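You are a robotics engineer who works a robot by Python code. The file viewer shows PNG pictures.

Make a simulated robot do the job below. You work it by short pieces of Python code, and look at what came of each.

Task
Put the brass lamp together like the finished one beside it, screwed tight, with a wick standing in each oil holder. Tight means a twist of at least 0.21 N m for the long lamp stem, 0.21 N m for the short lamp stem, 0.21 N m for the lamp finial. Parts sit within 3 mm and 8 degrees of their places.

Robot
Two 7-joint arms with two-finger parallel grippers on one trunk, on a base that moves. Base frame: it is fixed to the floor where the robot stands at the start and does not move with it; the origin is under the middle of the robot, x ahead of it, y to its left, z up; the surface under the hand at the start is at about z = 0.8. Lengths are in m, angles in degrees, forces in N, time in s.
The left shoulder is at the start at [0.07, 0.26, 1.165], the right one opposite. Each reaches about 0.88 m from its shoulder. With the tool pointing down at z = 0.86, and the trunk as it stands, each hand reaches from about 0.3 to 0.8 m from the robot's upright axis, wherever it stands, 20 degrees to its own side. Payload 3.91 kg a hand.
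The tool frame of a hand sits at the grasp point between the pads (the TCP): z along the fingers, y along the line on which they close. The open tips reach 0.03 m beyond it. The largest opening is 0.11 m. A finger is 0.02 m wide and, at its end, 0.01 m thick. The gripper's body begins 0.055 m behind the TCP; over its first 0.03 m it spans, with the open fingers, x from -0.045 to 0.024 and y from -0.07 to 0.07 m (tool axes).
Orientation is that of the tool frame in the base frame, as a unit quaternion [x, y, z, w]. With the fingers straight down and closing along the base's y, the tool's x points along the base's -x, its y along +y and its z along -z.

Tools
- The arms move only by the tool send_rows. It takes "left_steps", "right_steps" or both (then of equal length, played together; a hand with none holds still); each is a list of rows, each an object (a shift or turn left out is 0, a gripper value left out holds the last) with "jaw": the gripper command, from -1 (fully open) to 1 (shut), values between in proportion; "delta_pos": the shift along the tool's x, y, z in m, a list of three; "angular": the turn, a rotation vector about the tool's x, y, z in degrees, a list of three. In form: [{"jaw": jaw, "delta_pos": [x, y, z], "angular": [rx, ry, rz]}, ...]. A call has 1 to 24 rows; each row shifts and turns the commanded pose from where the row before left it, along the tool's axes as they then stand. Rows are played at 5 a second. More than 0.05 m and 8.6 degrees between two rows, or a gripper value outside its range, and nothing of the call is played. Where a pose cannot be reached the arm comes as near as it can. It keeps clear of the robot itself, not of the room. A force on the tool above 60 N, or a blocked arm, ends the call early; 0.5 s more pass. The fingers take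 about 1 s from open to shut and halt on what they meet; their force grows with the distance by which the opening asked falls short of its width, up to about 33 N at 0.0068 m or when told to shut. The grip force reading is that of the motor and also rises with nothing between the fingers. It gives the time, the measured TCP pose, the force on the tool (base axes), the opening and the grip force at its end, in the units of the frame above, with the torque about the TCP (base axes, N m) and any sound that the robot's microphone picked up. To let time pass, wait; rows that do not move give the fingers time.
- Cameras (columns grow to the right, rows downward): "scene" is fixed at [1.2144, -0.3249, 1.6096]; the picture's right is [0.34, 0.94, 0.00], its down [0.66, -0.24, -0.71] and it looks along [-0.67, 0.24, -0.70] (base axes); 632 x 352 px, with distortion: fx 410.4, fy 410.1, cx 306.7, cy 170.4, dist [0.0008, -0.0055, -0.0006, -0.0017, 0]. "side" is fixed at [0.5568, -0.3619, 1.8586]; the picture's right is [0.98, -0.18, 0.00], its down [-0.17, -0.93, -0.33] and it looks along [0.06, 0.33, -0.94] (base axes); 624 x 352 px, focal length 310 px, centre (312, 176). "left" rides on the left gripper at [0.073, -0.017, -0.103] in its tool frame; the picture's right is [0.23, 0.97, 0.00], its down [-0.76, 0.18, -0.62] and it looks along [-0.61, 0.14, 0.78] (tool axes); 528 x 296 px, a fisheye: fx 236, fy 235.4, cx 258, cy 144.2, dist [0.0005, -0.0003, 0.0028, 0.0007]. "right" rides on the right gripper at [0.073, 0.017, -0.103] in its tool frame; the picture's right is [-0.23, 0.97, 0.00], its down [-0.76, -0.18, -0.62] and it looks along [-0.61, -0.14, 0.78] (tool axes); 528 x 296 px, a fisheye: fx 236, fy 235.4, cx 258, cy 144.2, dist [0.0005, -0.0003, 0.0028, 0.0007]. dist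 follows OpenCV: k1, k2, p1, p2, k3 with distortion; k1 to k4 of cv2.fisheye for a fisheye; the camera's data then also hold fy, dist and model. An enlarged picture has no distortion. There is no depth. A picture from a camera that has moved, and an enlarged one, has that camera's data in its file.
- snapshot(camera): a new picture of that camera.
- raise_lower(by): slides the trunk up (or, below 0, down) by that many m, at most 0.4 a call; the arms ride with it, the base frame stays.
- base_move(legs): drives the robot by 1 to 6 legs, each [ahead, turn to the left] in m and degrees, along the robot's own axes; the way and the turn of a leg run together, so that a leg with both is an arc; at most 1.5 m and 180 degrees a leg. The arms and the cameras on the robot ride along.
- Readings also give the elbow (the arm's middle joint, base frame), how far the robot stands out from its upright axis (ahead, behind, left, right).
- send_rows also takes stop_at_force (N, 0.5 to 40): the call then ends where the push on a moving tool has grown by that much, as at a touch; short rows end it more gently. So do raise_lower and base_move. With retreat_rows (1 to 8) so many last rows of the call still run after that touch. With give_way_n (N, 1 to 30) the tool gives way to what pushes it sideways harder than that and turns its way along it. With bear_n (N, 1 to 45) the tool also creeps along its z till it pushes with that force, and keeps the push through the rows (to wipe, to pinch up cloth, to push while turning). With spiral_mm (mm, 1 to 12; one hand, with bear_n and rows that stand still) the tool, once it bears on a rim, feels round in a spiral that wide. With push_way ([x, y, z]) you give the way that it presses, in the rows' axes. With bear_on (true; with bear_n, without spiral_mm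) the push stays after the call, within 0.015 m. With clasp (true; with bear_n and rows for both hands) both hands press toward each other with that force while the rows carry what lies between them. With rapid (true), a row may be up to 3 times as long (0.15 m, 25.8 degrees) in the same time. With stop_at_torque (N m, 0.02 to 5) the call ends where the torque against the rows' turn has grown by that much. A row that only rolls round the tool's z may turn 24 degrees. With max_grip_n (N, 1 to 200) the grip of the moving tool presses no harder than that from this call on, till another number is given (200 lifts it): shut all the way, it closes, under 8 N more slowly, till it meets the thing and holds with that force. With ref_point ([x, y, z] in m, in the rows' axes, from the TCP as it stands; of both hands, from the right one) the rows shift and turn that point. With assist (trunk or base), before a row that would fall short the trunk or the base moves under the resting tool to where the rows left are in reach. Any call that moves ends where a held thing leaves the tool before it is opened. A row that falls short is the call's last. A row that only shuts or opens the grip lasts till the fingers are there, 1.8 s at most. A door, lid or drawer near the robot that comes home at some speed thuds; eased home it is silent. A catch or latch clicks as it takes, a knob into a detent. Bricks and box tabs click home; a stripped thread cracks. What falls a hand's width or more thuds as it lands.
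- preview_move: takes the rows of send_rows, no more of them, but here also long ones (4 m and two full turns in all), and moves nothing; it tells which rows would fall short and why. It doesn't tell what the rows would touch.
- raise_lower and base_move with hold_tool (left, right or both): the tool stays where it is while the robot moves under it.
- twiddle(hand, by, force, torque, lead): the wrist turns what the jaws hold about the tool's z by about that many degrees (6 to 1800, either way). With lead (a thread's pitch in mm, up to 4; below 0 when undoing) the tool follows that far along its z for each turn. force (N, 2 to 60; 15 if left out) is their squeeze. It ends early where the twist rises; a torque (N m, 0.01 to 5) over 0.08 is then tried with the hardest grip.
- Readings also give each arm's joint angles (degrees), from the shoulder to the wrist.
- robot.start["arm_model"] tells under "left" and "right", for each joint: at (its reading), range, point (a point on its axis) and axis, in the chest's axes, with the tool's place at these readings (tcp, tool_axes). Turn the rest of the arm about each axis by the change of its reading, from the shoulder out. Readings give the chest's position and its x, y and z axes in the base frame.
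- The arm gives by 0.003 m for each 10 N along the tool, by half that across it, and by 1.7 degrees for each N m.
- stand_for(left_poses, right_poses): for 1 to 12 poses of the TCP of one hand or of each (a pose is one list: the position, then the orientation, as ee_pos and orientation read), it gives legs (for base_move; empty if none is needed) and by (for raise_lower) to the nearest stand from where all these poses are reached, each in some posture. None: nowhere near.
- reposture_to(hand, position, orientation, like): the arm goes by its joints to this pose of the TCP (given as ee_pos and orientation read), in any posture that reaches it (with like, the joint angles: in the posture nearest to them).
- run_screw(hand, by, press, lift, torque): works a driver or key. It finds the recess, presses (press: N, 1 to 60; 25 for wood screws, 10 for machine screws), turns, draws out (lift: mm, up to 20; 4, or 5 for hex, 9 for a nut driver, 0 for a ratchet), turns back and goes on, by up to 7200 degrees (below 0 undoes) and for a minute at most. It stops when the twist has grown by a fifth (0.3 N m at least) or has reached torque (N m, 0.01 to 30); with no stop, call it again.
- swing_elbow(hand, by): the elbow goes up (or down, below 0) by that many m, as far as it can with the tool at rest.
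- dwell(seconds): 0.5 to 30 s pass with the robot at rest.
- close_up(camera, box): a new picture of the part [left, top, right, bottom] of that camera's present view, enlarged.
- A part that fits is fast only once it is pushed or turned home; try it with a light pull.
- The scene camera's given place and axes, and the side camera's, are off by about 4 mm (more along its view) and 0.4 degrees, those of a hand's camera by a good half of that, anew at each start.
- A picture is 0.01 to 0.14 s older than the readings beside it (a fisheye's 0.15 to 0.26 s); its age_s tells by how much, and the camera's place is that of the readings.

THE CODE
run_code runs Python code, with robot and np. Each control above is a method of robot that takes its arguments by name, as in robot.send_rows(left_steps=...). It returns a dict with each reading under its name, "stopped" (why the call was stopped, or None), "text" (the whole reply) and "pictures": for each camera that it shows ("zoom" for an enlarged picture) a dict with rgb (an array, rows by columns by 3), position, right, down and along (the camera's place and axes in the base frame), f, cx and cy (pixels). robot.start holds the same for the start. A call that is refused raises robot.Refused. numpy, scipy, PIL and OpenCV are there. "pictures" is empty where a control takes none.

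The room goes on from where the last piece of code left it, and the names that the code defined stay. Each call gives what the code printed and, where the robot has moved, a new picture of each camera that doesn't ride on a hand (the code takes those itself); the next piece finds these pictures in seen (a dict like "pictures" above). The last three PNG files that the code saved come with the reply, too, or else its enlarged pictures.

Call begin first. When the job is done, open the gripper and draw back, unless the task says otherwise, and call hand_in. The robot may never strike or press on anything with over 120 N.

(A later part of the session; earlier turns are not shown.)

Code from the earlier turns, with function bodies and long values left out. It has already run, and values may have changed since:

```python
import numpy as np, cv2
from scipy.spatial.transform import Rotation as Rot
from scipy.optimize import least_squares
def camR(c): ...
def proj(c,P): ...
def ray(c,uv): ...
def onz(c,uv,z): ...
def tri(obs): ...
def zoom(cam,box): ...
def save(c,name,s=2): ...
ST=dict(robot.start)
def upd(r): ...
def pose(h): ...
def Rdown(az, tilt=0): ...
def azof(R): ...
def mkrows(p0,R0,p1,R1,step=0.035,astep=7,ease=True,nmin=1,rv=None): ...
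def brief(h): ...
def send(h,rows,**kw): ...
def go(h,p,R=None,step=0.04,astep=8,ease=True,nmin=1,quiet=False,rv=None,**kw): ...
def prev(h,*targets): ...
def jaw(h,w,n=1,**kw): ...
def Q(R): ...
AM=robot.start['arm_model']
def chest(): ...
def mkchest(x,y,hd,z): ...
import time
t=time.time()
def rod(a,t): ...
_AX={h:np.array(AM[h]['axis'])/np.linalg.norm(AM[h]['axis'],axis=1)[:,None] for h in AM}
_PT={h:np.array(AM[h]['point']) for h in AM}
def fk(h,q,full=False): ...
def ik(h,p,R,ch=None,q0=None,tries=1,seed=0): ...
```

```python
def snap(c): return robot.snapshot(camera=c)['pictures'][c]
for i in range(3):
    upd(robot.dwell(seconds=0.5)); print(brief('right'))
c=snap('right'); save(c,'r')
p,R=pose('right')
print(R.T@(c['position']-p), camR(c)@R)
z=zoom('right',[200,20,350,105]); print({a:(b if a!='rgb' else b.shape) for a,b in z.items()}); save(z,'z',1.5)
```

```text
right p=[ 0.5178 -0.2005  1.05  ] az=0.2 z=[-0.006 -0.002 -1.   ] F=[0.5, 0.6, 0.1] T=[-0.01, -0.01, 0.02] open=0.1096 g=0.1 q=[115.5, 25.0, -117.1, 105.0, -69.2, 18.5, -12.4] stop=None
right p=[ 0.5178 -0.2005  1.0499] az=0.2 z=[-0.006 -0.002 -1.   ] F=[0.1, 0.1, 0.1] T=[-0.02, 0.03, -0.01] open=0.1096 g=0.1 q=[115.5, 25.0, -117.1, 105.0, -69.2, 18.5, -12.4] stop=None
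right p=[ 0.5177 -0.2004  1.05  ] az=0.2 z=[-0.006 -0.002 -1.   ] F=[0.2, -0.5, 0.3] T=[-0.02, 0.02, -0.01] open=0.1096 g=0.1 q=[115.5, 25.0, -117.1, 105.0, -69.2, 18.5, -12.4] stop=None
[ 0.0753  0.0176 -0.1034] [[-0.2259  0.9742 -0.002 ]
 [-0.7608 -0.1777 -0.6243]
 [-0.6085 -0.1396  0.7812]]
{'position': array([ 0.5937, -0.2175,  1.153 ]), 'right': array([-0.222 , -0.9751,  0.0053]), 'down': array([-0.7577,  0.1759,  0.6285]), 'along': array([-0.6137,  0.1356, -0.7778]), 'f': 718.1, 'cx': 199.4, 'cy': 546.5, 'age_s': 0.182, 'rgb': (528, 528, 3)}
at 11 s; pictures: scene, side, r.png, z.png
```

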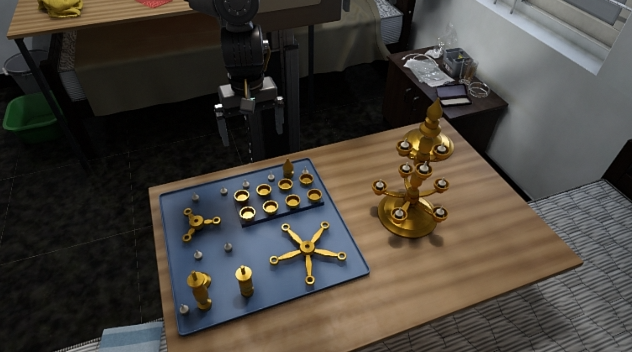

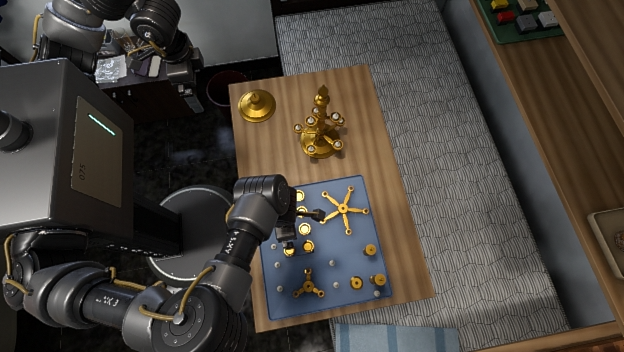

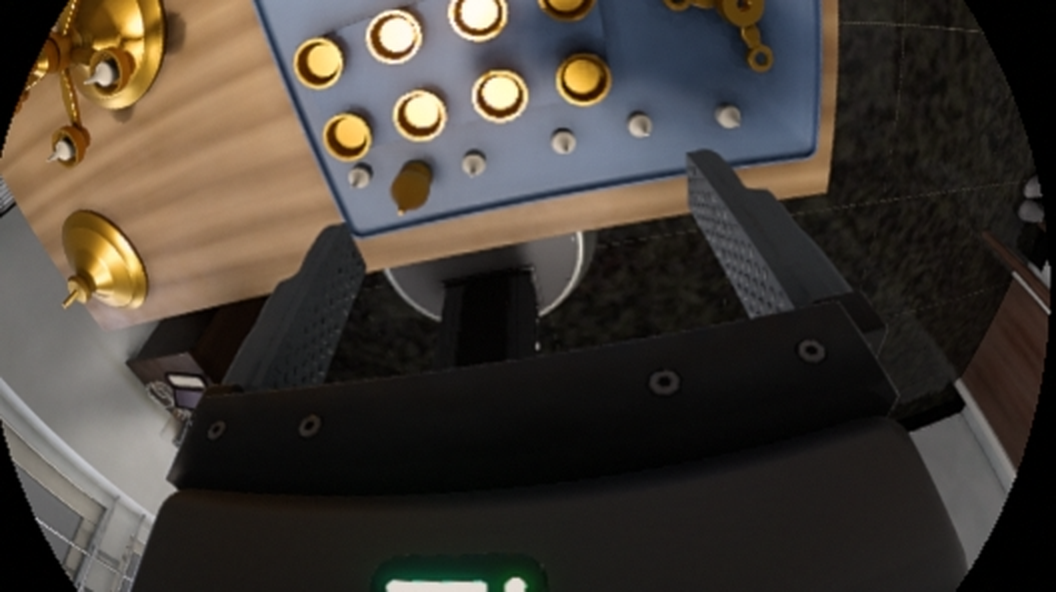

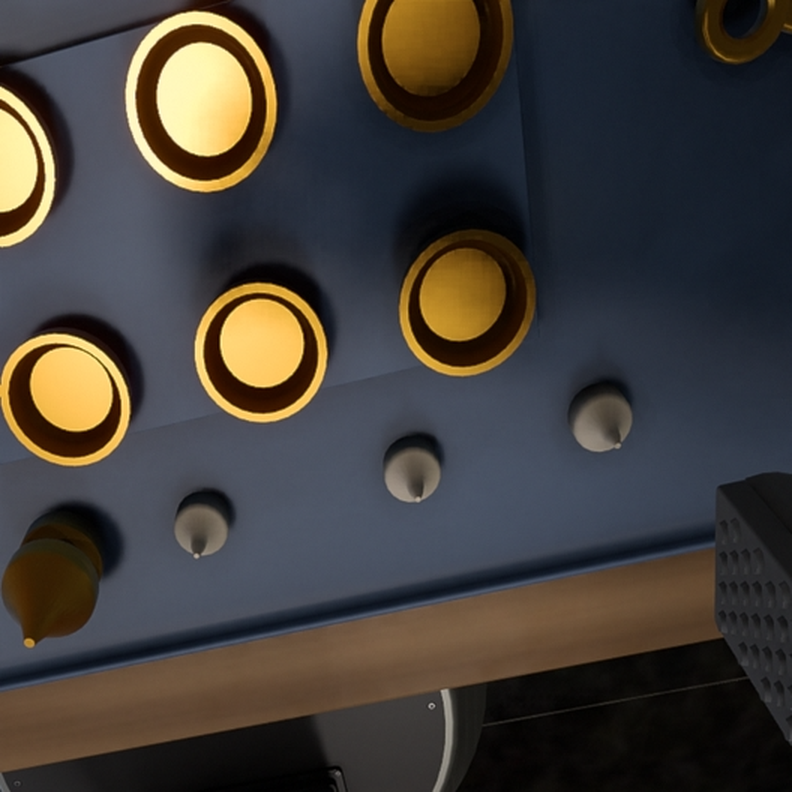

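```python
def zoomat(cam,P,half=25,c=None):
    if c is None: c=snap(cam)
    uv=proj(c,P)[0]; H,W=c['rgb'].shape[:2]
    l=int(round(np.clip(uv[0]-half,0,W-2*half))); t=int(round(np.clip(uv[1]-half,0,H-2*half)))
    return zoom(cam,[l,t,l+2*half,t+2*half])
CUP={i:np.array([0.5042 if i<4 else 0.564,-0.2457+0.058*(i%4),0.837]) for i in range(8)}
CAL=[]
def calshot(h='right'):
    c=snap(h); p,R=pose(h); zs={}
    for i,P in CUP.items():
        X=R.T@(P-p); uv=proj(c,P)[0]
        if 22<uv[1]<150 and 150<uv[0]<380: zs[i]=zoomat(h,P,26,c)
    CAL.append(dict(p=p,R=R,c=c,zs=zs,q=ST[h+'_joint angles']))
    print('  cam in tool',R.T@(c['position']-p),'n',len(zs))
C=np.array([0.534,-0.16,0.837]); t0=time.time()
for az,tl in [(0,0),(0,25),(0,-20),(60,0),(120,0),(90,20)]:
    R=Rdown(az,tl); p=C-R@np.array([-0.03,0,0.14]); print(az,tl,p)
    go('right',p,R); calshot()
print(time.time()-t0)
zs=CAL[-1]['zs']; print({a:(b if a!='rgb' else b.shape) for a,b in list(zs.values())[0].items()})
save(CAL[-1]['c'],'r'); save(np.hstack([cv2.resize(z['rgb'],(300,300)) for z in list(zs.values())[:4]]),'m',1)
```

```text
0 0 [ 0.564 -0.16   0.977]
right p=[ 0.5666 -0.1604  0.9793] az=-0.3 z=[ 0.002  0.002 -1.   ] F=[0.7, -0.7, -0.6] T=[0.01, -0.02, -0.01] open=0.1096 g=0.0 q=[105.6, 16.2, -119.3, 89.5, -65.1, 15.1, -16.9] stop=None
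  cam in tool [ 0.0735  0.0174 -0.1029] n 8
0 25 [ 0.6204 -0.16    0.9512]
  NOTE: right hand out of reach, approached as far as the arm can: row 4 (row 4: joint 3 at its end (1 is at the shoulder); short by 0.006 m and 2.0 degrees)
right p=[ 0.6109 -0.1592  0.9559] az=-0.1 z=[-0.341  0.    -0.94 ] F=[-0.2, -0.9, -0.2] T=[0.01, 0.01, -0.01] open=0.1096 g=0.2 q=[97.7, -6.1, -146.4, 41.5, -70.4, 61.6, -45.8] stop=None
  cam in tool [ 0.0721  0.0178 -0.104 ] n 8
0 -20 [ 0.5143 -0.16    0.9788]
right p=[ 0.5134 -0.1614  0.979 ] az=-0.1 z=[ 0.339  0.004 -0.941] F=[-0.1, 0.5, 0.3] T=[-0.04, -0.04, 0.01] open=0.1096 g=0.1 q=[104.2, 22.3, -113.8, 118.4, -68.9, -16.8, 4.2] stop=None
  cam in tool [ 0.0732  0.016  -0.1032] n 8
60 0 [ 0.549 -0.134  0.977]
right p=[ 0.5477 -0.133   0.9764] az=60.2 z=[ 0.    -0.004 -1.   ] F=[-0.4, 0.2, -0.4] T=[-0.01, 0.0, 0.01] open=0.1096 g=0.0 q=[105.1, 13.7, -118.0, 92.4, -65.2, 13.6, -72.2] stop=None
  cam in tool [ 0.0732  0.0173 -0.104 ] n 7
120 0 [ 0.519 -0.134  0.977]
right p=[ 0.5191 -0.1345  0.977 ] az=120.1 z=[ 0.006 -0.001 -1.   ] F=[-0.4, 0.2, -0.1] T=[0.02, 0.02, -0.02] open=0.1096 g=0.1 q=[110.4, 13.4, -125.0, 101.8, -57.0, 13.3, -123.9] stop=None
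  cam in tool [ 0.0733  0.0177 -0.1038] n 6
90 20 [ 0.534  -0.0839  0.9583]
right p=[ 0.5351 -0.0841  0.9589] az=89.9 z=[-0.006 -0.343 -0.939] F=[-0.7, 0.1, -0.3] T=[-0.02, -0.01, -0.02] open=0.1096 g=0.2 q=[105.4, -9.0, -127.6, 80.0, -74.0, 20.8, -96.8] stop=None
  cam in tool [ 0.0723  0.0174 -0.1036] n 6
77.20220518112183
{'position': array([0.553 , 0.0193, 1.0314]), 'right': array([ 0.9744, -0.2128,  0.0731]), 'down': array([-0.173 , -0.5009,  0.8481]), 'along': array([-0.1439, -0.839 , -0.5248]), 'f': 1969.7, 'cx': 297.8, 'cy': 410.4, 'age_s': 0.159, 'rgb': (528, 528, 3)}
at 23 s; pictures: scene, side, r.png, m.png
```

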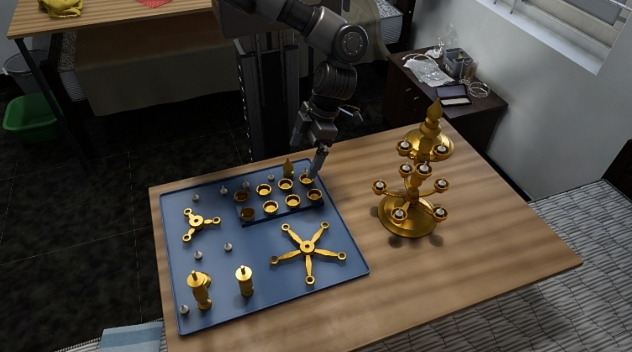

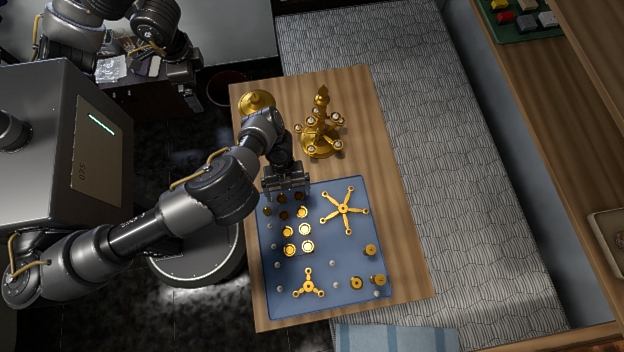

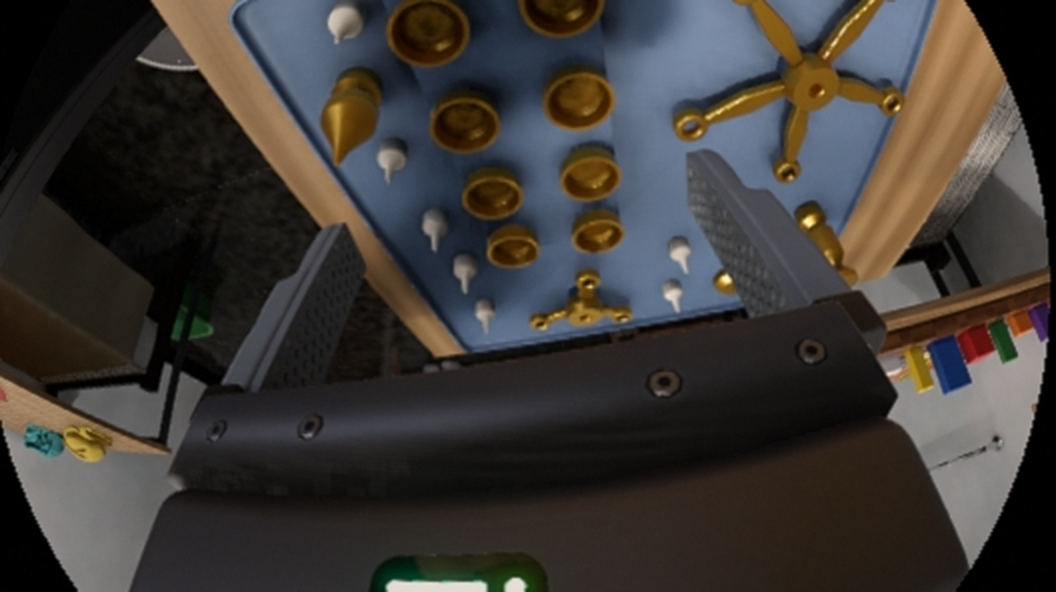

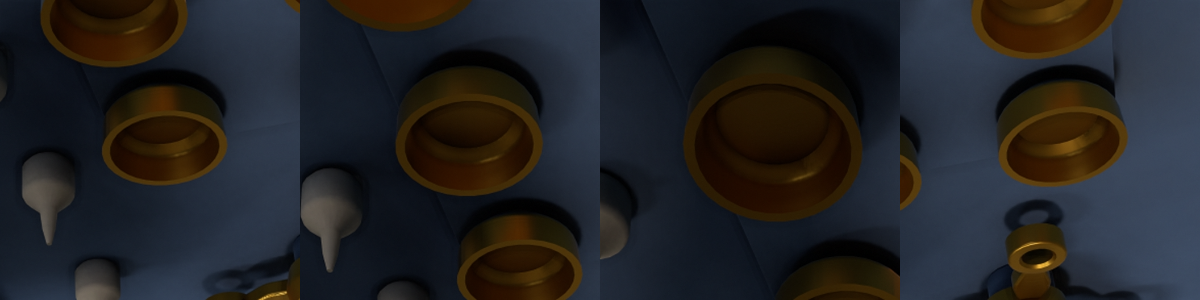

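```python
from scipy.ndimage import map_coordinates, gaussian_filter
def send(h,rows,**kw):
    r=None
    for i in range(0,len(rows),24):
        r=upd(robot.send_rows(**{h+'_steps':rows[i:i+24]},**kw)); bad=False
        for l in r['text'].split('\n'):
            if any(w in l for w in ('short','sound','heard','click','thud','crack','reach')): print('  NOTE:',l)
            if 'out of reach' in l: bad=True
        if r['stopped']: print('STOPPED',r['stopped']); break
        if bad: raise RuntimeError('fell short')
    return r
TH=np.linspace(0,2*np.pi,120,endpoint=False)
def circ(P,r,R=None):
    X=np.stack([r*np.cos(TH),r*np.sin(TH),0*TH],1)
    return np.array(P)+(X if R is None else X@R.T)
def hull(c,pts):
    uv=proj(c,pts); i=cv2.convexHull(uv.astype(np.float32),returnPoints=False)[:,0]; return uv[i]
def resample(H,n):
    H2=np.vstack([H,H[:1]]); s=np.r_[0,np.cumsum(np.linalg.norm(np.diff(H2,axis=0),axis=1))]
    t=np.linspace(0,s[-1],n,endpoint=False); P=np.stack([np.interp(t,s,H2[:,0]),np.interp(t,s,H2[:,1])],1)
    T=np.roll(P,-1,0)-np.roll(P,1,0); N=np.stack([T[:,1],-T[:,0]],1); N/=np.linalg.norm(N,axis=1)[:,None]
    if np.mean(np.sum(N*(P-P.mean(0)),1))<0: N=-N
    return P,N
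def sdist(H,P):
    T=np.roll(H,-1,0)-H; N=np.stack([T[:,1],-T[:,0]],1); N/=np.linalg.norm(N,axis=1)[:,None]+1e-12
    if np.mean(np.sum(N*(H-H.mean(0)),1))<0: N=-N
    return np.max(P@N.T-np.sum(N*H,1),1)
def gold(c):
    if 'gold' not in c:
        a=gaussian_filter(c['rgb'].astype(float),(0.8,0.8,0)); c['gold']=(a[...,0]-a[...,2])/(a[...,0]+a[...,2]+12)
    return c['gold']
def edges(img,P,N,w,thr):
    s=np.arange(-w,w+.01,.5); X=P[:,None,:]+s[None,:,None]*N[:,None,:]
    V=map_coordinates(img,[X[...,1],X[...,0]],order=1,cval=np.nan); G=-(V[:,4:]-V[:,:-4]); G=np.nan_to_num(G,nan=-9)
    k=G.argmax(1); g=G.max(1); ok=(g>thr)&(k>0)&(k<G.shape[1]-1)
    out=[]
    for i in np.where(ok)[0]:
        a,b,d=G[i,k[i]-1:k[i]+2]; o=np.clip(0.5*(a-d)/(a-2*b+d-1e-9),-1,1); out.append(P[i]+N[i]*(s[k[i]+2]+o*.5))
    return np.array(out).reshape(-1,2)
def corr(c,x):
    # x: shift (m) and rotation (rad) in the camera's own axes
    Rc=camR(c).T; R2=Rc@Rot.from_rotvec(x[3:6]).as_matrix()
    d=dict(c); d['position']=c['position']+Rc@x[:3]; d['right'],d['down'],d['along']=R2.T; return d
def draw(c,curves=(),pts=(),s=1.5,col=(0,255,0)):
    im=cv2.resize(c['rgb'],None,fx=s,fy=s,interpolation=cv2.INTER_CUBIC)
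    for H in curves: cv2.polylines(im,[np.round(((np.array(H)+.5)*s-.5)*16).astype(np.int32)],True,col,1,cv2.LINE_AA,4)
    for p in pts: cv2.circle(im,tuple(np.round(((np.array(p)+.5)*s-.5)*16).astype(int).tolist()),16,(255,0,0),-1,cv2.LINE_AA,4)
    return im
def cuphull(c,xy,zt,r,hh): return hull(c,np.vstack([circ([*xy,zt],r),circ([*xy,zt-hh],r)]))
def unpack(x): return x[:6]*1e-3,x[6:22].reshape(8,2)*1e-3,x[22]*1e-3,x[23]*1e-3,x[24]*1e-3
x=np.r_[np.zeros(6),np.array([CUP[i][:2] for i in range(8)]).ravel()*1e3,837,18.5,10]
for w in [45,20,8,5]:
    k,xy,zt,r,hh=unpack(x); OB=[]
    for vi,v in enumerate(CAL):
        for i,z in v['zs'].items():
            P,N=resample(cuphull(corr(z,k),xy[i],zt,r,hh),50); E=edges(gold(z),P,N,w,0.2)
            if len(E)>15: OB.append((vi,i,z,E))
    def res(x):
        k,xy,zt,r,hh=unpack(x)
        return np.concatenate([sdist(cuphull(corr(z,k),xy[i],zt,r,hh),E) for vi,i,z,E in OB]+[x[:3]/3,x[3:6]/5])
    s=least_squares(res,x,loss='soft_l1',f_scale=1.5,diff_step=None,max_nfev=15,x_scale=1.0,jac='2-point'); x=s.x
    print(w,len(OB),np.median(np.abs(s.fun)),x[:6],x[22:])
print(x[6:22].reshape(8,2))
k,xy,zt,r,hh=unpack(x)
ims=[cv2.resize(draw(z,[cuphull(corr(z,k),xy[i],zt,r,hh)],E,1),(400,400)) for vi,i,z,E in OB[2::7]]
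save(np.vstack([np.hstack(ims[:3]),np.hstack(ims[3:6])]),'m',1)
```

```text
45 43 2.2860938839248206 [  1.9124  17.41   -54.3385   2.4681  -7.6608 -13.754 ] [836.1093  22.3857   4.4265]
20 43 1.6509014894241432 [   0.7794   37.9864 -120.5431    6.1183   -8.1965  -10.981 ] [836.232   27.4042   1.6978]
8 43 1.3232651475373132 [   0.3276   38.2611 -123.4712    5.3889   -6.8178  -11.3802] [835.8221  27.7488   0.9859]
5 36 0.9770593443891755 [   0.9483   34.3844 -107.9628    7.0828   -7.4122  -11.8331] [835.5429  26.6651   0.8212]
[[ 496.4724 -282.8626]
 [ 495.9174 -199.3697]
 [ 495.0424 -115.9124]
 [ 494.7625  -32.4376]
 [ 582.4815 -282.2703]
 [ 581.9783 -199.185 ]
 [ 581.3742 -115.788 ]
 [ 581.0416  -31.8324]]
Traceback (most recent call last):
  File "code15", line 67, in <module>
    save(np.vstack([np.hstack(ims[:3]),np.hstack(ims[3:6])]),'m',1)
         ~~~~~~~~~^^^^^^^^^^^^^^^^^^^^^^^^^^^^^^^^^^^^^^^^^^
ValueError: all the input array dimensions except for the concatenation axis must match exactly, but along dimension 1, the array at index 0 has size 1200 and the array at index 1 has size 800
at 23 s; pictures: none, as the robot has not moved
```

```python
def mosaic(ims,n=3,sz=400,name='m'):
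    ims=[cv2.resize(i['rgb'] if isinstance(i,dict) else i,(sz,sz),interpolation=cv2.INTER_AREA) for i in ims]
    while len(ims)%n: ims.append(np.zeros((sz,sz,3),np.uint8))
    save(np.vstack([np.hstack(ims[j:j+n]) for j in range(0,len(ims),n)]),name,1)
for p,az in [((0.55,-0.16,1.10),60),((0.58,-0.16,1.12),0),((0.54,-0.20,0.92),-30),((0.53,-0.19,0.97),-90),((0.52,-0.17,0.97),-150)]:
    go('right',p,Rdown(az)); calshot()
def fitcal(x,ws=(30,12,6,5)):
    for w in ws:
        k,xy,zt,r,hh=unpack(x); OB=[]
        for vi,v in enumerate(CAL):
            for i,z in v['zs'].items():
                P,N=resample(cuphull(corr(z,k),xy[i],zt,r,hh),40); E=edges(gold(z),P,N,w,0.2)
                if len(E)>15: OB.append((vi,i,z,E))
        def res(x):
            k,xy,zt,r,hh=unpack(x)
            return np.concatenate([sdist(cuphull(corr(z,k),xy[i],zt,r,hh),E) for vi,i,z,E in OB]+[x[:3]*3,x[3:6]*2])
        s=least_squares(res,x,loss='soft_l1',f_scale=1.5,max_nfev=10); x=s.x
        print(w,len(OB),np.median(np.abs(s.fun)),x[:6],x[22:])
    return x,OB
x=np.r_[np.zeros(6),np.array([CUP[i][:2] for i in range(8)]).ravel()*1e3,837,18.5,10]
x,OB=fitcal(x)
print(x[6:22].reshape(8,2))
k,xy,zt,r,hh=unpack(x)
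mosaic([draw(z,[cuphull(corr(z,k),xy[i],zt,r,hh)],E,1) for vi,i,z,E in OB[2::8]])
```

```text
right p=[ 0.5495 -0.1592  1.099 ] az=59.8 z=[ 0.005  0.007 -1.   ] F=[-0.3, -0.4, 0.6] T=[-0.01, 0.03, 0.04] open=0.1096 g=0.0 q=[119.6, 17.5, -117.2, 95.1, -69.6, 26.3, -74.2] stop=None
  cam in tool [ 0.0734  0.0174 -0.1038] n 5
right p=[ 0.5798 -0.1602  1.1207] az=-0.1 z=[-0.004 -0.004 -1.   ] F=[0.2, 0.4, -0.7] T=[0.0, 0.0, 0.0] open=0.1096 g=0.1 q=[120.6, 13.6, -119.6, 83.9, -72.1, 32.0, -22.5] stop=None
  cam in tool [ 0.0735  0.0174 -0.1028] n 8
right p=[ 0.5398 -0.1996  0.9186] az=-29.9 z=[-0.005 -0.003 -1.   ] F=[0.3, 0.2, -0.6] T=[-0.01, 0.03, 0.01] open=0.1096 g=0.0 q=[99.0, 22.8, -119.2, 95.3, -63.7, 6.0, 11.6] stop=None
  cam in tool [ 0.0726  0.0172 -0.1043] n 6
right p=[ 0.531  -0.1901  0.9712] az=-89.8 z=[ 0.006  0.    -1.   ] F=[0.3, 0.3, 0.3] T=[-0.01, 0.0, -0.02] open=0.1096 g=0.0 q=[102.8, 24.0, -113.6, 100.0, -69.9, 8.1, 75.0] stop=None
  cam in tool [ 0.0729  0.0177 -0.1026] n 6
right p=[ 0.5188 -0.1701  0.9696] az=-150.2 z=[-0.001 -0.002 -1.   ] F=[0.1, -0.2, -0.4] T=[-0.01, -0.02, 0.01] open=0.1096 g=0.0 q=[103.3, 21.6, -113.8, 101.9, -69.2, 8.3, 139.4] stop=None
  cam in tool [ 0.0724  0.0163 -0.1035] n 8
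30 72 2.9229933766786758 [ 1.2784 -0.0523  2.8633 -0.3764 -3.1872 -5.0384] [835.9091  18.2597   3.2834]
12 73 2.3108229042368293 [  0.6093   0.0027   3.0549  -0.413    1.1349 -10.7185] [835.6967  18.4167   1.4614]
6 54 1.3470303490404874 [  0.8219  -0.2336   4.0861   0.0796   1.0457 -11.3295] [835.3334  18.4378   0.8296]
5 48 1.1170749006571299 [  0.863   -0.1077   3.4797  -0.07     0.9901 -11.0043] [835.3132  18.4858   0.6645]
[[ 508.113  -245.555 ]
 [ 507.6268 -187.7032]
 [ 507.1951 -129.7839]
 [ 506.807   -72.0629]
 [ 568.0099 -244.9554]
 [ 567.4402 -187.1838]
 [ 566.8976 -129.3796]
 [ 566.5019  -71.6448]]
at 35 s; pictures: scene, side, m.png
```

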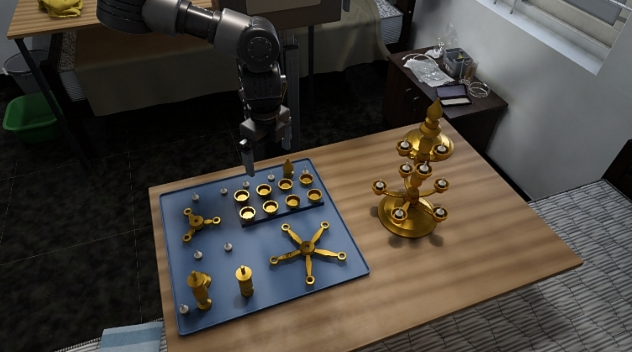

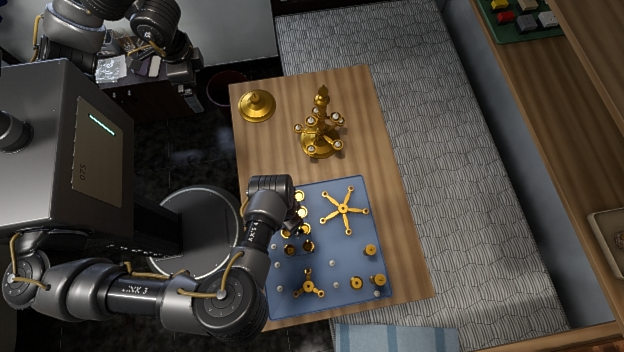

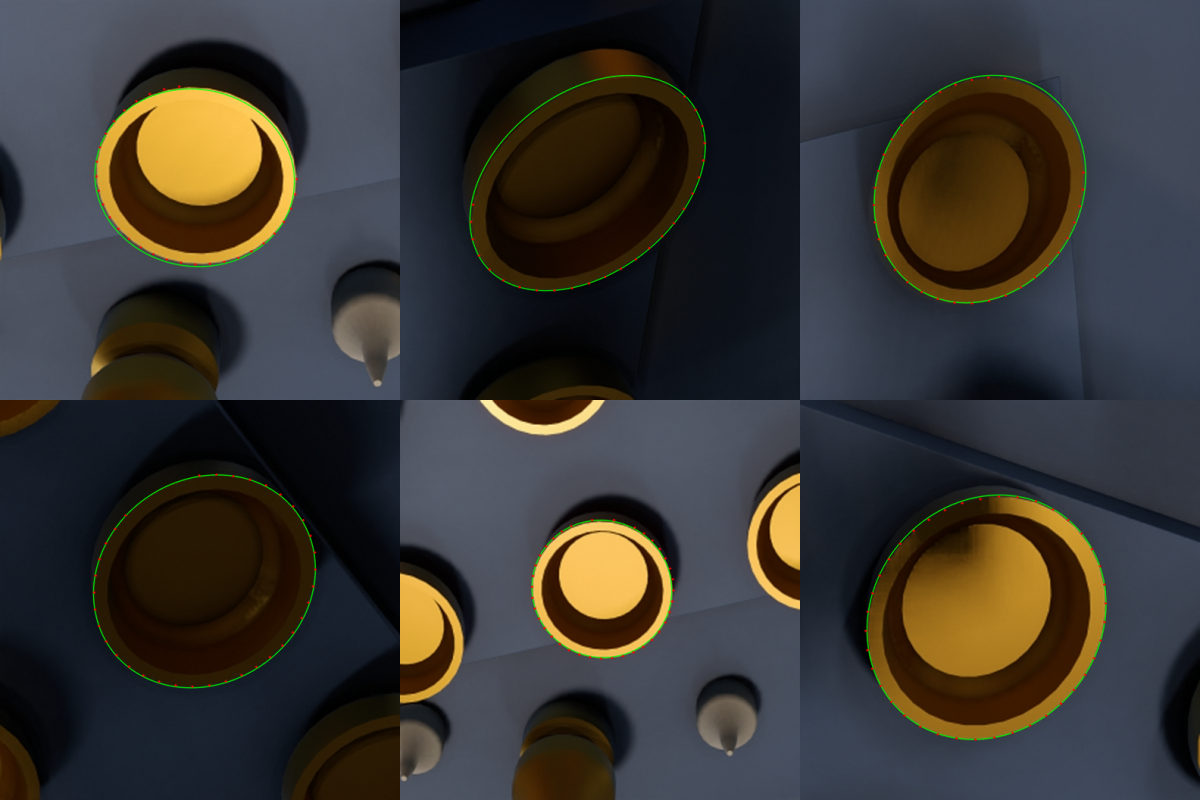

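```python
def gd(c):
    if 'gd' not in c:
        a=gaussian_filter(c['rgb'].astype(float),(0.7,0.7,0)); c['gd']=(a[...,0]-a[...,2])
    return c['gd']
def arc(c,P,r,n=40,far=100,R=None):
    # the points of a circle on the side away from the camera (within +-far degrees), with outward normals in the picture
    P=np.array(P,float); d=P-c['position']
    if R is not None: d=R.T@d
    a=np.arctan2(d[1],d[0])+np.radians(np.linspace(-far,far,n)); U=np.stack([np.cos(a),np.sin(a),0*a],1); V=np.stack([-np.sin(a),np.cos(a),0*a],1)
    if R is not None: U=U@R.T; V=V@R.T
    p=proj(c,P+r*U); T=proj(c,P+r*U+1e-4*V)-p; N=np.stack([T[:,1],-T[:,0]],1); N/=np.linalg.norm(N,axis=1)[:,None]
    N*=np.sign(np.sum(N*(p-proj(c,P)),1))[:,None]; return p,N
def rays(c,E):
    d=np.stack([(E[:,0]-c['cx'])/c['f'],(E[:,1]-c['cy'])/c['f'],np.ones(len(E))],1)@camR(c); return d
def cres(c,E,P,r):
    d=rays(c,E); X=c['position']+d*((P[2]-c['position'][2])/d[:,2])[:,None]
    return (np.hypot(X[:,0]-P[0],X[:,1]-P[1])-r)*1e3
x0=x.copy()
for w in [8,5]:
    k,xy,zt,r,hh=unpack(x); OB=[]
    for vi,v in enumerate(CAL):
        for i,z in v['zs'].items():
            P,N=arc(corr(z,k),[*xy[i],zt],r,far=88); E=edges(gd(z),P,N,w,12)
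            if len(E)>15: OB.append((vi,i,z,E))
    def res(x):
        k,xy,zt,r,hh=unpack(x)
        return np.concatenate([cres(corr(z,k),E,[*xy[i],zt],r) for vi,i,z,E in OB]+[x[:3]*.2,x[3:6]*.1,x[24:]])
    s=least_squares(res,x,loss='soft_l1',f_scale=.3,max_nfev=20); x=s.x
    print(w,len(OB),np.median(np.abs(s.fun)),x[:6],x[22:])
print(x[6:22].reshape(8,2))
k,xy,zt,r,hh=unpack(x)
for vi,v in enumerate(CAL):
    o=[b for b in OB if b[0]==vi]
    f=lambda d:np.concatenate([cres(corr(z,k),E,np.array([*xy[i],zt])+d*1e-3,r) for _,i,z,E in o])
    s=least_squares(f,np.zeros(3),loss='soft_l1',f_scale=.1)
    cc=v['c']; pt=cc['position']-v['R']@np.array([.073,.0172,-.1035])
    print(vi,len(o),'shift',s.x.round(2),np.median(np.abs(s.fun)).round(3),' tcp read-cam',((v['p']-pt)*1e3).round(1))
```

```text
8 66 0.21806885688929223 [  0.9732  -0.0359   6.257    2.8271   1.2364 -12.6534] [835.6049  18.1554  -0.    ]
5 51 0.1385971360452279 [  1.0347  -0.0969   5.7781   2.1563   1.2714 -12.8324] [835.5578  18.1867   0.    ]
[[ 508.6672 -244.8445]
 [ 507.8897 -187.4934]
 [ 507.2519 -130.0835]
 [ 506.5894  -72.6799]
 [ 568.0249 -244.2432]
 [ 567.1883 -186.9051]
 [ 566.5817 -129.5442]
 [ 566.0164  -72.2415]]
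0 7 shift [ 0.6  -0.45  0.07] 0.075  tcp read-cam [-0.5  0.2  0.6]
1 8 shift [-0.2  -0.03 -0.14] 0.086  tcp read-cam [ 0.7  0.6 -0.8]
2 7 shift [-0.09  0.13 -0.26] 0.04  tcp read-cam [-0.3 -1.2  0.2]
3 6 shift [0.14 0.24 0.74] 0.223  tcp read-cam [-0.2 -0.2 -0.5]
4 1 shift [0.05 0.92 0.2 ] 0.018  tcp read-cam [-0.3 -0.5 -0.3]
Traceback (most recent call last):
  File "code17", line 36, in <module>
    s=least_squares(f,np.zeros(3),loss='soft_l1',f_scale=.1)
  File "code17", line 35, in <lambda>
    f=lambda d:np.concatenate([cres(corr(z,k),E,np.array([*xy[i],zt])+d*1e-3,r) for _,i,z,E in o])
               ~~~~~~~~~~~~~~^^^^^^^^^^^^^^^^^^^^^^^^^^^^^^^^^^^^^^^^^^^^^^^^^^^^^^^^^^^^^^^^^^^^^
ValueError: need at least one array to concatenate
at 35 s; pictures: none, as the robot has not moved
```

```python
def fitcirc(c,P,r,ws=(30,12,5),img=gd,thr=6,far=88,free_r=True,n=40):
    P=np.array(P,float)
    for j,w in enumerate(ws):
        p,N=arc(c,P,r,n,far); E=edges((gold(c)*60 if (j<len(ws)-1 and img is gd) else img(c)),p,N,w,thr)
        if len(E)<8: return None
        f=lambda d:np.r_[cres(c,E,P+np.array([d[0],d[1],0])*1e-3,r+d[2]*1e-3),d[2]*(0.3 if (free_r and j>0) else 10)]
        s=least_squares(f,np.zeros(3),loss='cauchy',f_scale=.5 if j==0 else .15)
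        P=P+np.array([s.x[0],s.x[1],0])*1e-3; r=r+s.x[2]*1e-3
    ok=np.abs(s.fun[:-1])<0.2
    return P,r,E[ok],ok.sum()
OB=[]
for vi,v in enumerate(CAL):
    L=[]
    for i,z in v['zs'].items():
        o=fitcirc(z,[*xy[i],0.8365],0.0183)
        if o and o[3]>22: OB.append((vi,i,z,o[2])); L.append(np.r_[i,(o[0][:2]-xy[i])*1e3,o[1]*1e3,o[3]])
    print(vi,np.array(L).round(1).tolist())
def res(x):
    k,xy,zt,r,hh=unpack(x)
    return np.concatenate([cres(corr(z,k),E,[*xy[i],zt],r) for vi,i,z,E in OB]+[x[:3]*.2,x[3:6]*.1,x[24:]])
s=least_squares(res,x,loss='soft_l1',f_scale=.5,max_nfev=30); x=s.x
print(len(OB),np.median(np.abs(s.fun)),x[:6],x[22:])
k,xy,zt,r,hh=unpack(x)
for vi,v in enumerate(CAL):
    o=[b for b in OB if b[0]==vi]
    if not o: continue
    f=lambda d:np.concatenate([cres(corr(z,k),E,np.array([*xy[i],zt])+d*1e-3,r) for _,i,z,E in o])
    s=least_squares(f,np.zeros(3),loss='soft_l1',f_scale=.1)
    cc=v['c']; pt=cc['position']-v['R']@np.array([.073,.0172,-.1035])
    print(vi,len(o),'shift',s.x.round(2),np.median(np.abs(s.fun)).round(3),' tcp read-cam',((v['p']-pt)*1e3).round(1), 'rot',(Rot.from_matrix(camR(cc)@v['R']).as_rotvec()*1e3).round(1))
```

```text
0 [[2.0, 2.0, 0.2, 18.5, 40.0], [3.0, 2.9, 0.9, 18.5, 40.0], [4.0, 1.1, -2.3, 18.5, 40.0], [5.0, 2.2, -1.3, 18.5, 40.0], [6.0, 3.0, -0.5, 18.5, 40.0], [7.0, 3.7, 0.2, 18.5, 40.0]]
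1 [[1.0, 1.1, -0.3, 18.4, 40.0], [2.0, 2.0, 0.4, 18.4, 40.0], [3.0, 3.0, 0.8, 18.4, 40.0], [4.0, 1.2, -1.6, 18.4, 40.0], [5.0, 2.2, -0.8, 18.4, 40.0], [6.0, 3.0, -0.2, 18.4, 40.0], [7.0, 3.8, 0.2, 18.4, 40.0]]
2 [[1.0, -0.0, 0.1, 18.5, 40.0], [3.0, 1.6, 1.8, 18.5, 40.0], [4.0, 0.0, -1.6, 18.5, 40.0], [5.0, 1.0, -0.7, 18.5, 40.0], [7.0, 2.5, 1.1, 18.5, 40.0]]
3 [[0.0, -0.9, -0.9, 18.6, 40.0], [1.0, -0.3, 0.6, 18.6, 40.0], [2.0, 0.1, 1.8, 18.6, 40.0], [4.0, 0.4, -1.0, 18.6, 40.0], [5.0, 1.0, 0.4, 18.6, 40.0], [6.0, 1.3, 1.6, 18.6, 40.0]]
4 [[0.0, -1.2, 1.3, 18.5, 40.0], [1.0, -0.8, 2.1, 18.5, 40.0], [2.0, -0.8, 2.9, 18.5, 40.0], [4.0, -0.3, 1.1, 18.5, 40.0], [5.0, 0.1, 1.9, 18.5, 40.0], [6.0, 0.2, 2.7, 18.5, 40.0]]
5 [[0.0, -0.3, -1.1, 18.5, 40.0], [1.0, 0.4, 0.1, 18.5, 40.0], [2.0, 1.0, 1.1, 18.5, 40.0], [4.0, 0.6, -2.0, 18.5, 40.0], [5.0, 1.3, -0.7, 18.5, 40.0], [6.0, 1.8, 0.5, 18.5, 40.0]]
6 [[0.0, 0.6, 1.0, 18.5, 40.0], [1.0, 1.9, 2.0, 18.6, 40.0], [2.0, 2.9, 2.9, 18.6, 40.0], [4.0, 1.6, -0.0, 18.6, 40.0], [5.0, 2.9, 0.9, 18.6, 40.0]]
7 [[0.0, -0.2, -1.6, 18.5, 40.0], [3.0, 2.2, 0.4, 18.5, 40.0], [4.0, 0.5, -2.4, 18.5, 40.0], [5.0, 1.5, -1.6, 18.5, 40.0]]
8 [[0.0, 0.3, -1.6, 18.3, 40.0], [1.0, 1.4, -1.4, 18.3, 40.0], [2.0, 2.4, -1.4, 18.3, 40.0], [5.0, 1.6, -2.4, 18.3, 40.0], [6.0, 2.6, -2.4, 18.3, 35.0]]
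9 [[2.0, -0.1, 0.7, 18.6, 40.0], [3.0, 0.9, 2.1, 18.6, 40.0], [5.0, 0.0, -1.4, 18.6, 40.0], [6.0, 1.0, -0.3, 18.6, 40.0], [7.0, 2.0, 1.0, 18.5, 40.0]]
10 [[0.0, -3.3, -1.4, 18.5, 40.0], [1.0, -2.1, -0.6, 18.5, 40.0], [2.0, -1.2, 0.2, 18.5, 40.0], [4.0, -2.5, -2.3, 18.5, 40.0], [5.0, -1.3, -1.6, 18.5, 40.0], [6.0, -0.2, -0.7, 18.5, 40.0], [7.0, 0.7, 0.4, 18.5, 40.0]]
62 0.40926809121290264 [ -0.2121   1.1727   4.9522   3.9316   6.9182 -18.9506] [837.1018  17.9731   0.    ]
0 6 shift [ 0.4  -0.35  0.05] 0.102  tcp read-cam [-0.5  0.2  0.6] rot [  481.9   604.1 -1723.4]
1 7 shift [ 0.1   0.25 -0.2 ] 0.132  tcp read-cam [ 0.7  0.6 -0.8] rot [  482.7   605.6 -1723. ]
2 5 shift [-0.67  0.15 -0.24] 0.105  tcp read-cam [-0.3 -1.2  0.2] rot [  476.4   603.6 -1723.9]
3 6 shift [-0.34  0.45  0.8 ] 0.263  tcp read-cam [-0.2 -0.2 -0.5] rot [  476.    602.3 -1722.9]
4 6 shift [ 0.13  0.87 -0.67] 0.315  tcp read-cam [-0.3 -0.5 -0.3] rot [  477.2   602.1 -1725.9]
5 6 shift [ 0.32 -0.8   0.21] 0.161  tcp read-cam [-0.2  0.6 -0.4] rot [  480.4   602.5 -1722.4]
6 5 shift [0.65 1.49 2.37] 0.184  tcp read-cam [-0.4 -0.2 -0.3] rot [  481.4   603.1 -1724.7]
7 4 shift [ 0.08 -0.19  0.51] 0.115  tcp read-cam [-0.5  0.2  0.7] rot [  479.1   605.9 -1722.4]
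8 5 shift [-1.25  0.12 -3.08] 0.137  tcp read-cam [ 0.3 -0.2 -0.8] rot [  472.5   603.7 -1721.2]
9 5 shift [ 0.13  1.15 -0.26] 0.119  tcp read-cam [ 0.5 -0.   0.9] rot [  478.8   604.3 -1724. ]
10 7 shift [ 0.14 -0.39 -0.36] 0.164  tcp read-cam [-0.9  0.5 -0. ] rot [  479.9   605.  -1723.5]
at 35 s; pictures: none, as the robot has not moved
```

```python
NV=len(CAL)
def corrW(c,d):
    e=dict(c); e['position']=c['position']+d[:3]; Rw=Rot.from_rotvec(d[3:6]).as_matrix(); e['right'],e['down'],e['along']=(Rw@camR(c).T).T; return e
def res(y):
    xy=y[:16].reshape(8,2)*1e-3; zt=y[16]*1e-3; r=y[17]*1e-3; D=y[18:].reshape(NV,6)
    return np.concatenate([cres(corr(z,D[vi]*1e-3),E[::2],[*xy[i],zt],r)/0.03 for vi,i,z,E in OB]+[D[:,:3].ravel()/2,D[:,3:].ravel()/6])
y=np.r_[x[6:22],836.5,18.5,np.zeros(NV*6)]
s=least_squares(res,y,max_nfev=15); y=s.x
print(np.median(np.abs(s.fun))*.03,y[16:18]); print(y[:16].reshape(8,2))
D=y[18:].reshape(NV,6)
for vi,v in enumerate(CAL):
    cc=corr(v['c'],D[vi]*1e-3)
    print(vi,D[vi].round(1),' in tool',(v['R'].T@(cc['position']-v['p'])*1e3).round(1),(Rot.from_matrix(camR(cc)@v['R']).as_rotvec()*1e3).round(1))
for vi in [0,4,8]:
    for i,z in CAL[vi]['zs'].items(): print(vi,i,z['f'],z['cx'],z['cy'],z['rgb'].shape,z['position'],z['along'])
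```

```text
0.023617386990466494 [841.864  18.1  ]
[[ 509.4475 -243.2314]
 [ 509.497  -186.3158]
 [ 509.5186 -129.3833]
 [ 509.5789  -72.4595]
 [ 568.3447 -243.2816]
 [ 568.3814 -186.3733]
 [ 568.4166 -129.4621]
 [ 568.4564  -72.5316]]
0 [ 0.   2.5  2.   1.3 -2.8 -3.6]  in tool [  70.3   16.6 -102.9] [  477.3   605.5 -1721.2]
1 [ 1.6  4.7  2.7  4.5 -5.7 -4.7]  in tool [  66.5   18.1 -104.8] [  473.    606.4 -1721.4]
2 [-0.2  0.4  0.9  3.9 -2.1 -3. ]  in tool [  72.4   15.6 -102.7] [  470.8   602.1 -1722.6]
3 [ 2.6  2.7  2.5  6.6 -5.7  3.9]  in tool [  69.1   18.9 -103.8] [  468.    599.9 -1730. ]
4 [ 3.3  3.5  2.7  0.2 -7.8  5. ]  in tool [  68.2   19.9 -103.9] [  472.4   606.7 -1733.3]
5 [ 2.6  3.6  2.6  3.6 -5.  -2.9]  in tool [  67.3   19.  -103.9] [  472.6   603.3 -1722.1]
6 [-0.8 -1.2  4.5 -4.9  4.6 -5.7]  in tool [ 71.7  16.2 -99.6] [  486.6   604.9 -1716.7]
7 [-2.  -0.9  2.8 -3.4  1.5 -0.1]  in tool [  72.9   15.2 -100.1] [  482.7   607.8 -1721. ]
8 [-1.8  4.3 -1.1 -0.2  0.5 -5.5]  in tool [  70.4   14.8 -107.8] [  471.    604.3 -1715.7]
9 [-0.8  3.5  3.1  2.8 -0.6 -6.9]  in tool [  68.6   15.8 -102.3] [  473.7   603.2 -1718.3]
10 [ 1.1  4.1  3.2 -0.4 -0.5 -5.9]  in tool [  67.1   16.2 -103.6] [  477.4   606.6 -1718. ]
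0 0 1949.8 -473.7 738.0 (528, 528, 3) [ 0.6398 -0.1784  1.0823] [-0.6069  0.1459 -0.7812]
0 1 1969.7 -42.7 650.1 (528, 528, 3) [ 0.6398 -0.1784  1.0823] [-0.6069  0.1459 -0.7812]
0 2 1969.7 376.4 558.0 (528, 528, 3) [ 0.6398 -0.1784  1.0823] [-0.6069  0.1459 -0.7812]
0 3 1969.7 761.7 478.3 (528, 528, 3) [ 0.6398 -0.1784  1.0823] [-0.6069  0.1459 -0.7812]
0 4 1699.2 -381.8 1091.2 (528, 528, 3) [ 0.6398 -0.1784  1.0823] [-0.6069  0.1459 -0.7812]
0 5 1965.7 32.1 1087.0 (528, 528, 3) [ 0.6398 -0.1784  1.0823] [-0.6069  0.1459 -0.7812]
0 6 1969.7 510.1 980.4 (528, 528, 3) [ 0.6398 -0.1784  1.0823] [-0.6069  0.1459 -0.7812]
0 7 1953.7 943.6 867.2 (528, 528, 3) [ 0.6398 -0.1784  1.0823] [-0.6069  0.1459 -0.7812]
4 0 1969.7 581.2 352.2 (528, 528, 3) [ 0.497  -0.0621  1.0806] [ 0.1854 -0.5964 -0.781 ]
4 1 1969.7 501.4 693.2 (528, 528, 3) [ 0.497  -0.0621  1.0806] [ 0.1854 -0.5964 -0.781 ]
4 2 1965.7 394.0 1123.6 (528, 528, 3) [ 0.497  -0.0621  1.0806] [ 0.1854 -0.5964 -0.781 ]
4 4 1969.7 204.6 266.0 (528, 528, 3) [ 0.497  -0.0621  1.0806] [ 0.1854 -0.5964 -0.781 ]
4 5 1969.7 73.1 576.9 (528, 528, 3) [ 0.497  -0.0621  1.0806] [ 0.1854 -0.5964 -0.781 ]
4 6 1969.7 -100.4 986.3 (528, 528, 3) [ 0.497  -0.0621  1.0806] [ 0.1854 -0.5964 -0.781 ]
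8 0 1957.7 -354.1 920.9 (528, 528, 3) [ 0.5947 -0.2504  1.0228] [-0.4559  0.4244 -0.7824]
8 1 1969.7 116.8 549.9 (528, 528, 3) [ 0.5947 -0.2504  1.0228] [-0.4559  0.4244 -0.7824]
8 2 1969.7 485.3 257.4 (528, 528, 3) [ 0.5947 -0.2504  1.0228] [-0.4559  0.4244 -0.7824]
8 5 1969.7 536.5 962.6 (528, 528, 3) [ 0.5947 -0.2504  1.0228] [-0.4559  0.4244 -0.7824]
8 6 1969.7 913.1 590.9 (528, 528, 3) [ 0.5947 -0.2504  1.0228] [-0.4559  0.4244 -0.7824]
8 7 1934.1 1182.8 284.4 (528, 528, 3) [ 0.5947 -0.2504  1.0228] [-0.4559  0.4244 -0.7824]
at 35 s; pictures: none, as the robot has not moved
```

```python
def cupc(z,i):
    o=fitcirc(z,[*xy[i],0.8365],0.0183); return proj(z,o[0])[0],o[0]
for az0,az1 in [(-60,-20),(20,-20)]:
    go('right',(0.55,-0.17,0.97),Rdown(az0),quiet=True)
    go('right',(0.55,-0.17,0.97),Rdown(az1))
    for j in range(3):
        c=snap('right'); z1=zoom('right',[160,20,360,150]); 
        print(j,c['position'],c['right'],c['age_s'],[ (cupc(z1,i)[0]).round(1).tolist() for i in (0,1,2)],(cupc(z1,1)[1]*1e3).round(1))
        upd(robot.dwell(seconds=1.0))
```

```text
right p=[ 0.5506 -0.1701  0.9694] az=-19.8 z=[ 0.     0.002 -1.   ] F=[-0.5, -0.6, 0.3] T=[0.02, 0.01, -0.03] open=0.1096 g=0.1 q=[107.9, 16.8, -125.4, 94.9, -58.6, 14.6, 6.7] stop=None
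0 [ 0.6148 -0.2097  1.0744] [-0.5448 -0.8386 -0.0018] 0.176 [[460.4, 205.9], [340.7, 277.4], [239.5, 338.0]] [ 508.3 -186.9  836.5]
1 [ 0.6141 -0.2117  1.0729] [-0.548  -0.8365 -0.0007] 0.173 [[459.7, 205.9], [339.5, 276.2], [238.0, 335.0]] [ 509.1 -188.7  836.5]
2 [ 0.614  -0.2117  1.0729] [-0.548  -0.8365 -0.0007] 0.169 [[459.8, 205.7], [339.8, 275.7], [238.0, 334.9]] [ 509.1 -188.9  836.5]
right p=[ 0.5515 -0.1704  0.97  ] az=-19.9 z=[ 0.001 -0.004 -1.   ] F=[0.5, 0.4, -0.2] T=[0.01, 0.01, -0.03] open=0.1096 g=0.0 q=[105.8, 18.1, -120.7, 94.3, -63.5, 12.9, 4.9] stop=None
Traceback (most recent call last):
  File "code20", line 9, in <module>
    print(j,c['position'],c['right'],c['age_s'],[ (cupc(z1,i)[0]).round(1).tolist() for i in (0,1,2)],(cupc(z1,1)[1]*1e3).round(1))
                                                   ~~~~^^^^^^
  File "code20", line 3, in cupc
    o=fitcirc(z,[*xy[i],0.8365],0.0183); return proj(z,o[0])[0],o[0]
                                                       ~^^^
TypeError: 'NoneType' object is not subscriptable
at 48 s; pictures: scene, side, 144_zoom.png, 147_zoom.png, 152_zoom.png
```

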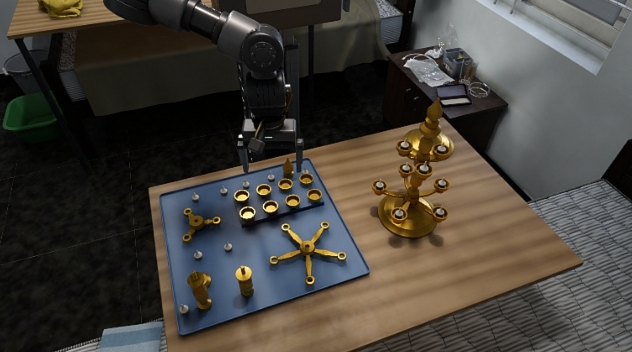

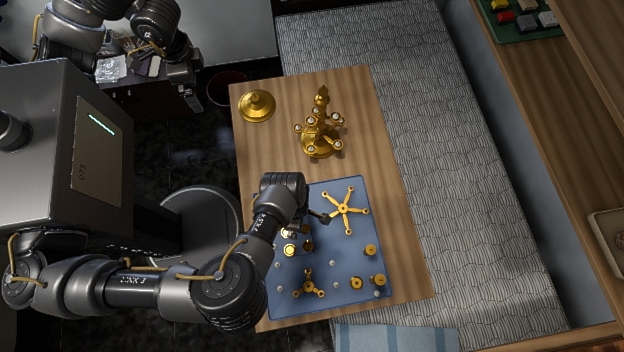

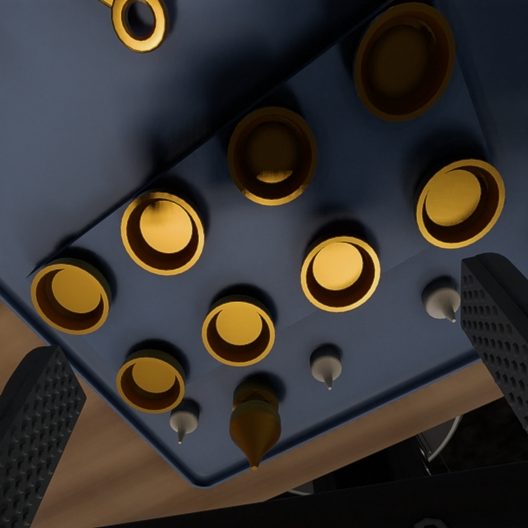

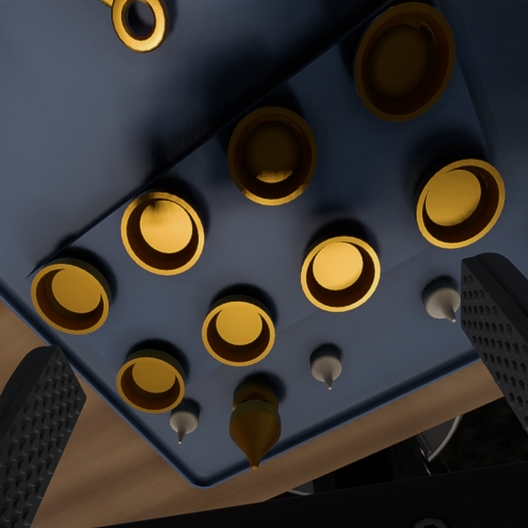

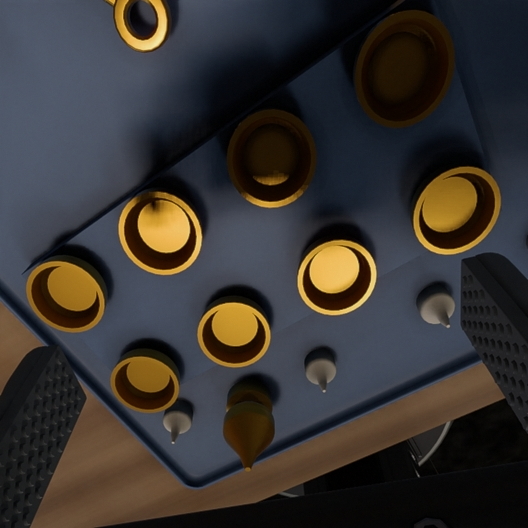

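```python
def look(h,dw=0.6):
    upd(robot.dwell(seconds=dw)); return snap(h)
def tipuv(z,guess=None):
    return [ (fitcirc(z,[*xy[i],0.8365],0.0183,ws=(15,8,4))) for i in (0,1,2)]
def rec(tag):
    c=look('right'); z1=zoom('right',[230,50,320,120]); o=fitcirc(z1,[*xy[1],0.8365],0.0185); p,R=pose('right')
    print(tag,'tcp',(p*1e3).round(1),'cam',(c['position']*1e3).round(1),'uv',proj(z1,o[0])[0].round(1),'cup',(o[0]*1e3).round(1),round(o[1]*1e3,2),z1['f'])
rec('a')
for j in range(2):
    send('left',[{'delta_pos':[0,0,-0.01*(1-2*j)]}]); rec('leftmove')
for j in range(2):
    send('right',[{'delta_pos':[0,0,0]}]); rec('zero')
for d in [(0.02,0,0),(0,0.02,0),(0,0,-0.02),(-0.02,0,0),(0,-0.02,0)]:
    send('right',[{'delta_pos':list(d)}]); send('right',[{'delta_pos':[-v for v in d]}]); rec(str(d))
for j in range(3):
    send('right',[{'delta_pos':[0,0.0005,0]}]); rec('0.5mm')
save(snap('right'),'r',1)
```

```text
a tcp [ 551.4 -170.5  970.1] cam [ 612.8 -211.8 1075. ] uv [352.2 259.6] cup [ 506.7 -188.   836.5] 17.72 1285.1
Traceback (most recent call last):
  File "code21", line 11, in <module>
    send('left',[{'delta_pos':[0,0,-0.01*(1-2*j)]}]); rec('leftmove')
                                                      ~~~^^^^^^^^^^^^
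  File "code21", line 8, in rec
    print(tag,'tcp',(p*1e3).round(1),'cam',(c['position']*1e3).round(1),'uv',proj(z1,o[0])[0].round(1),'cup',(o[0]*1e3).round(1),round(o[1]*1e3,2),z1['f'])
                                                                                     ~^^^
TypeError: 'NoneType' object is not subscriptable
at 50 s; pictures: scene, side, 156_zoom.png, 160_zoom.png
```

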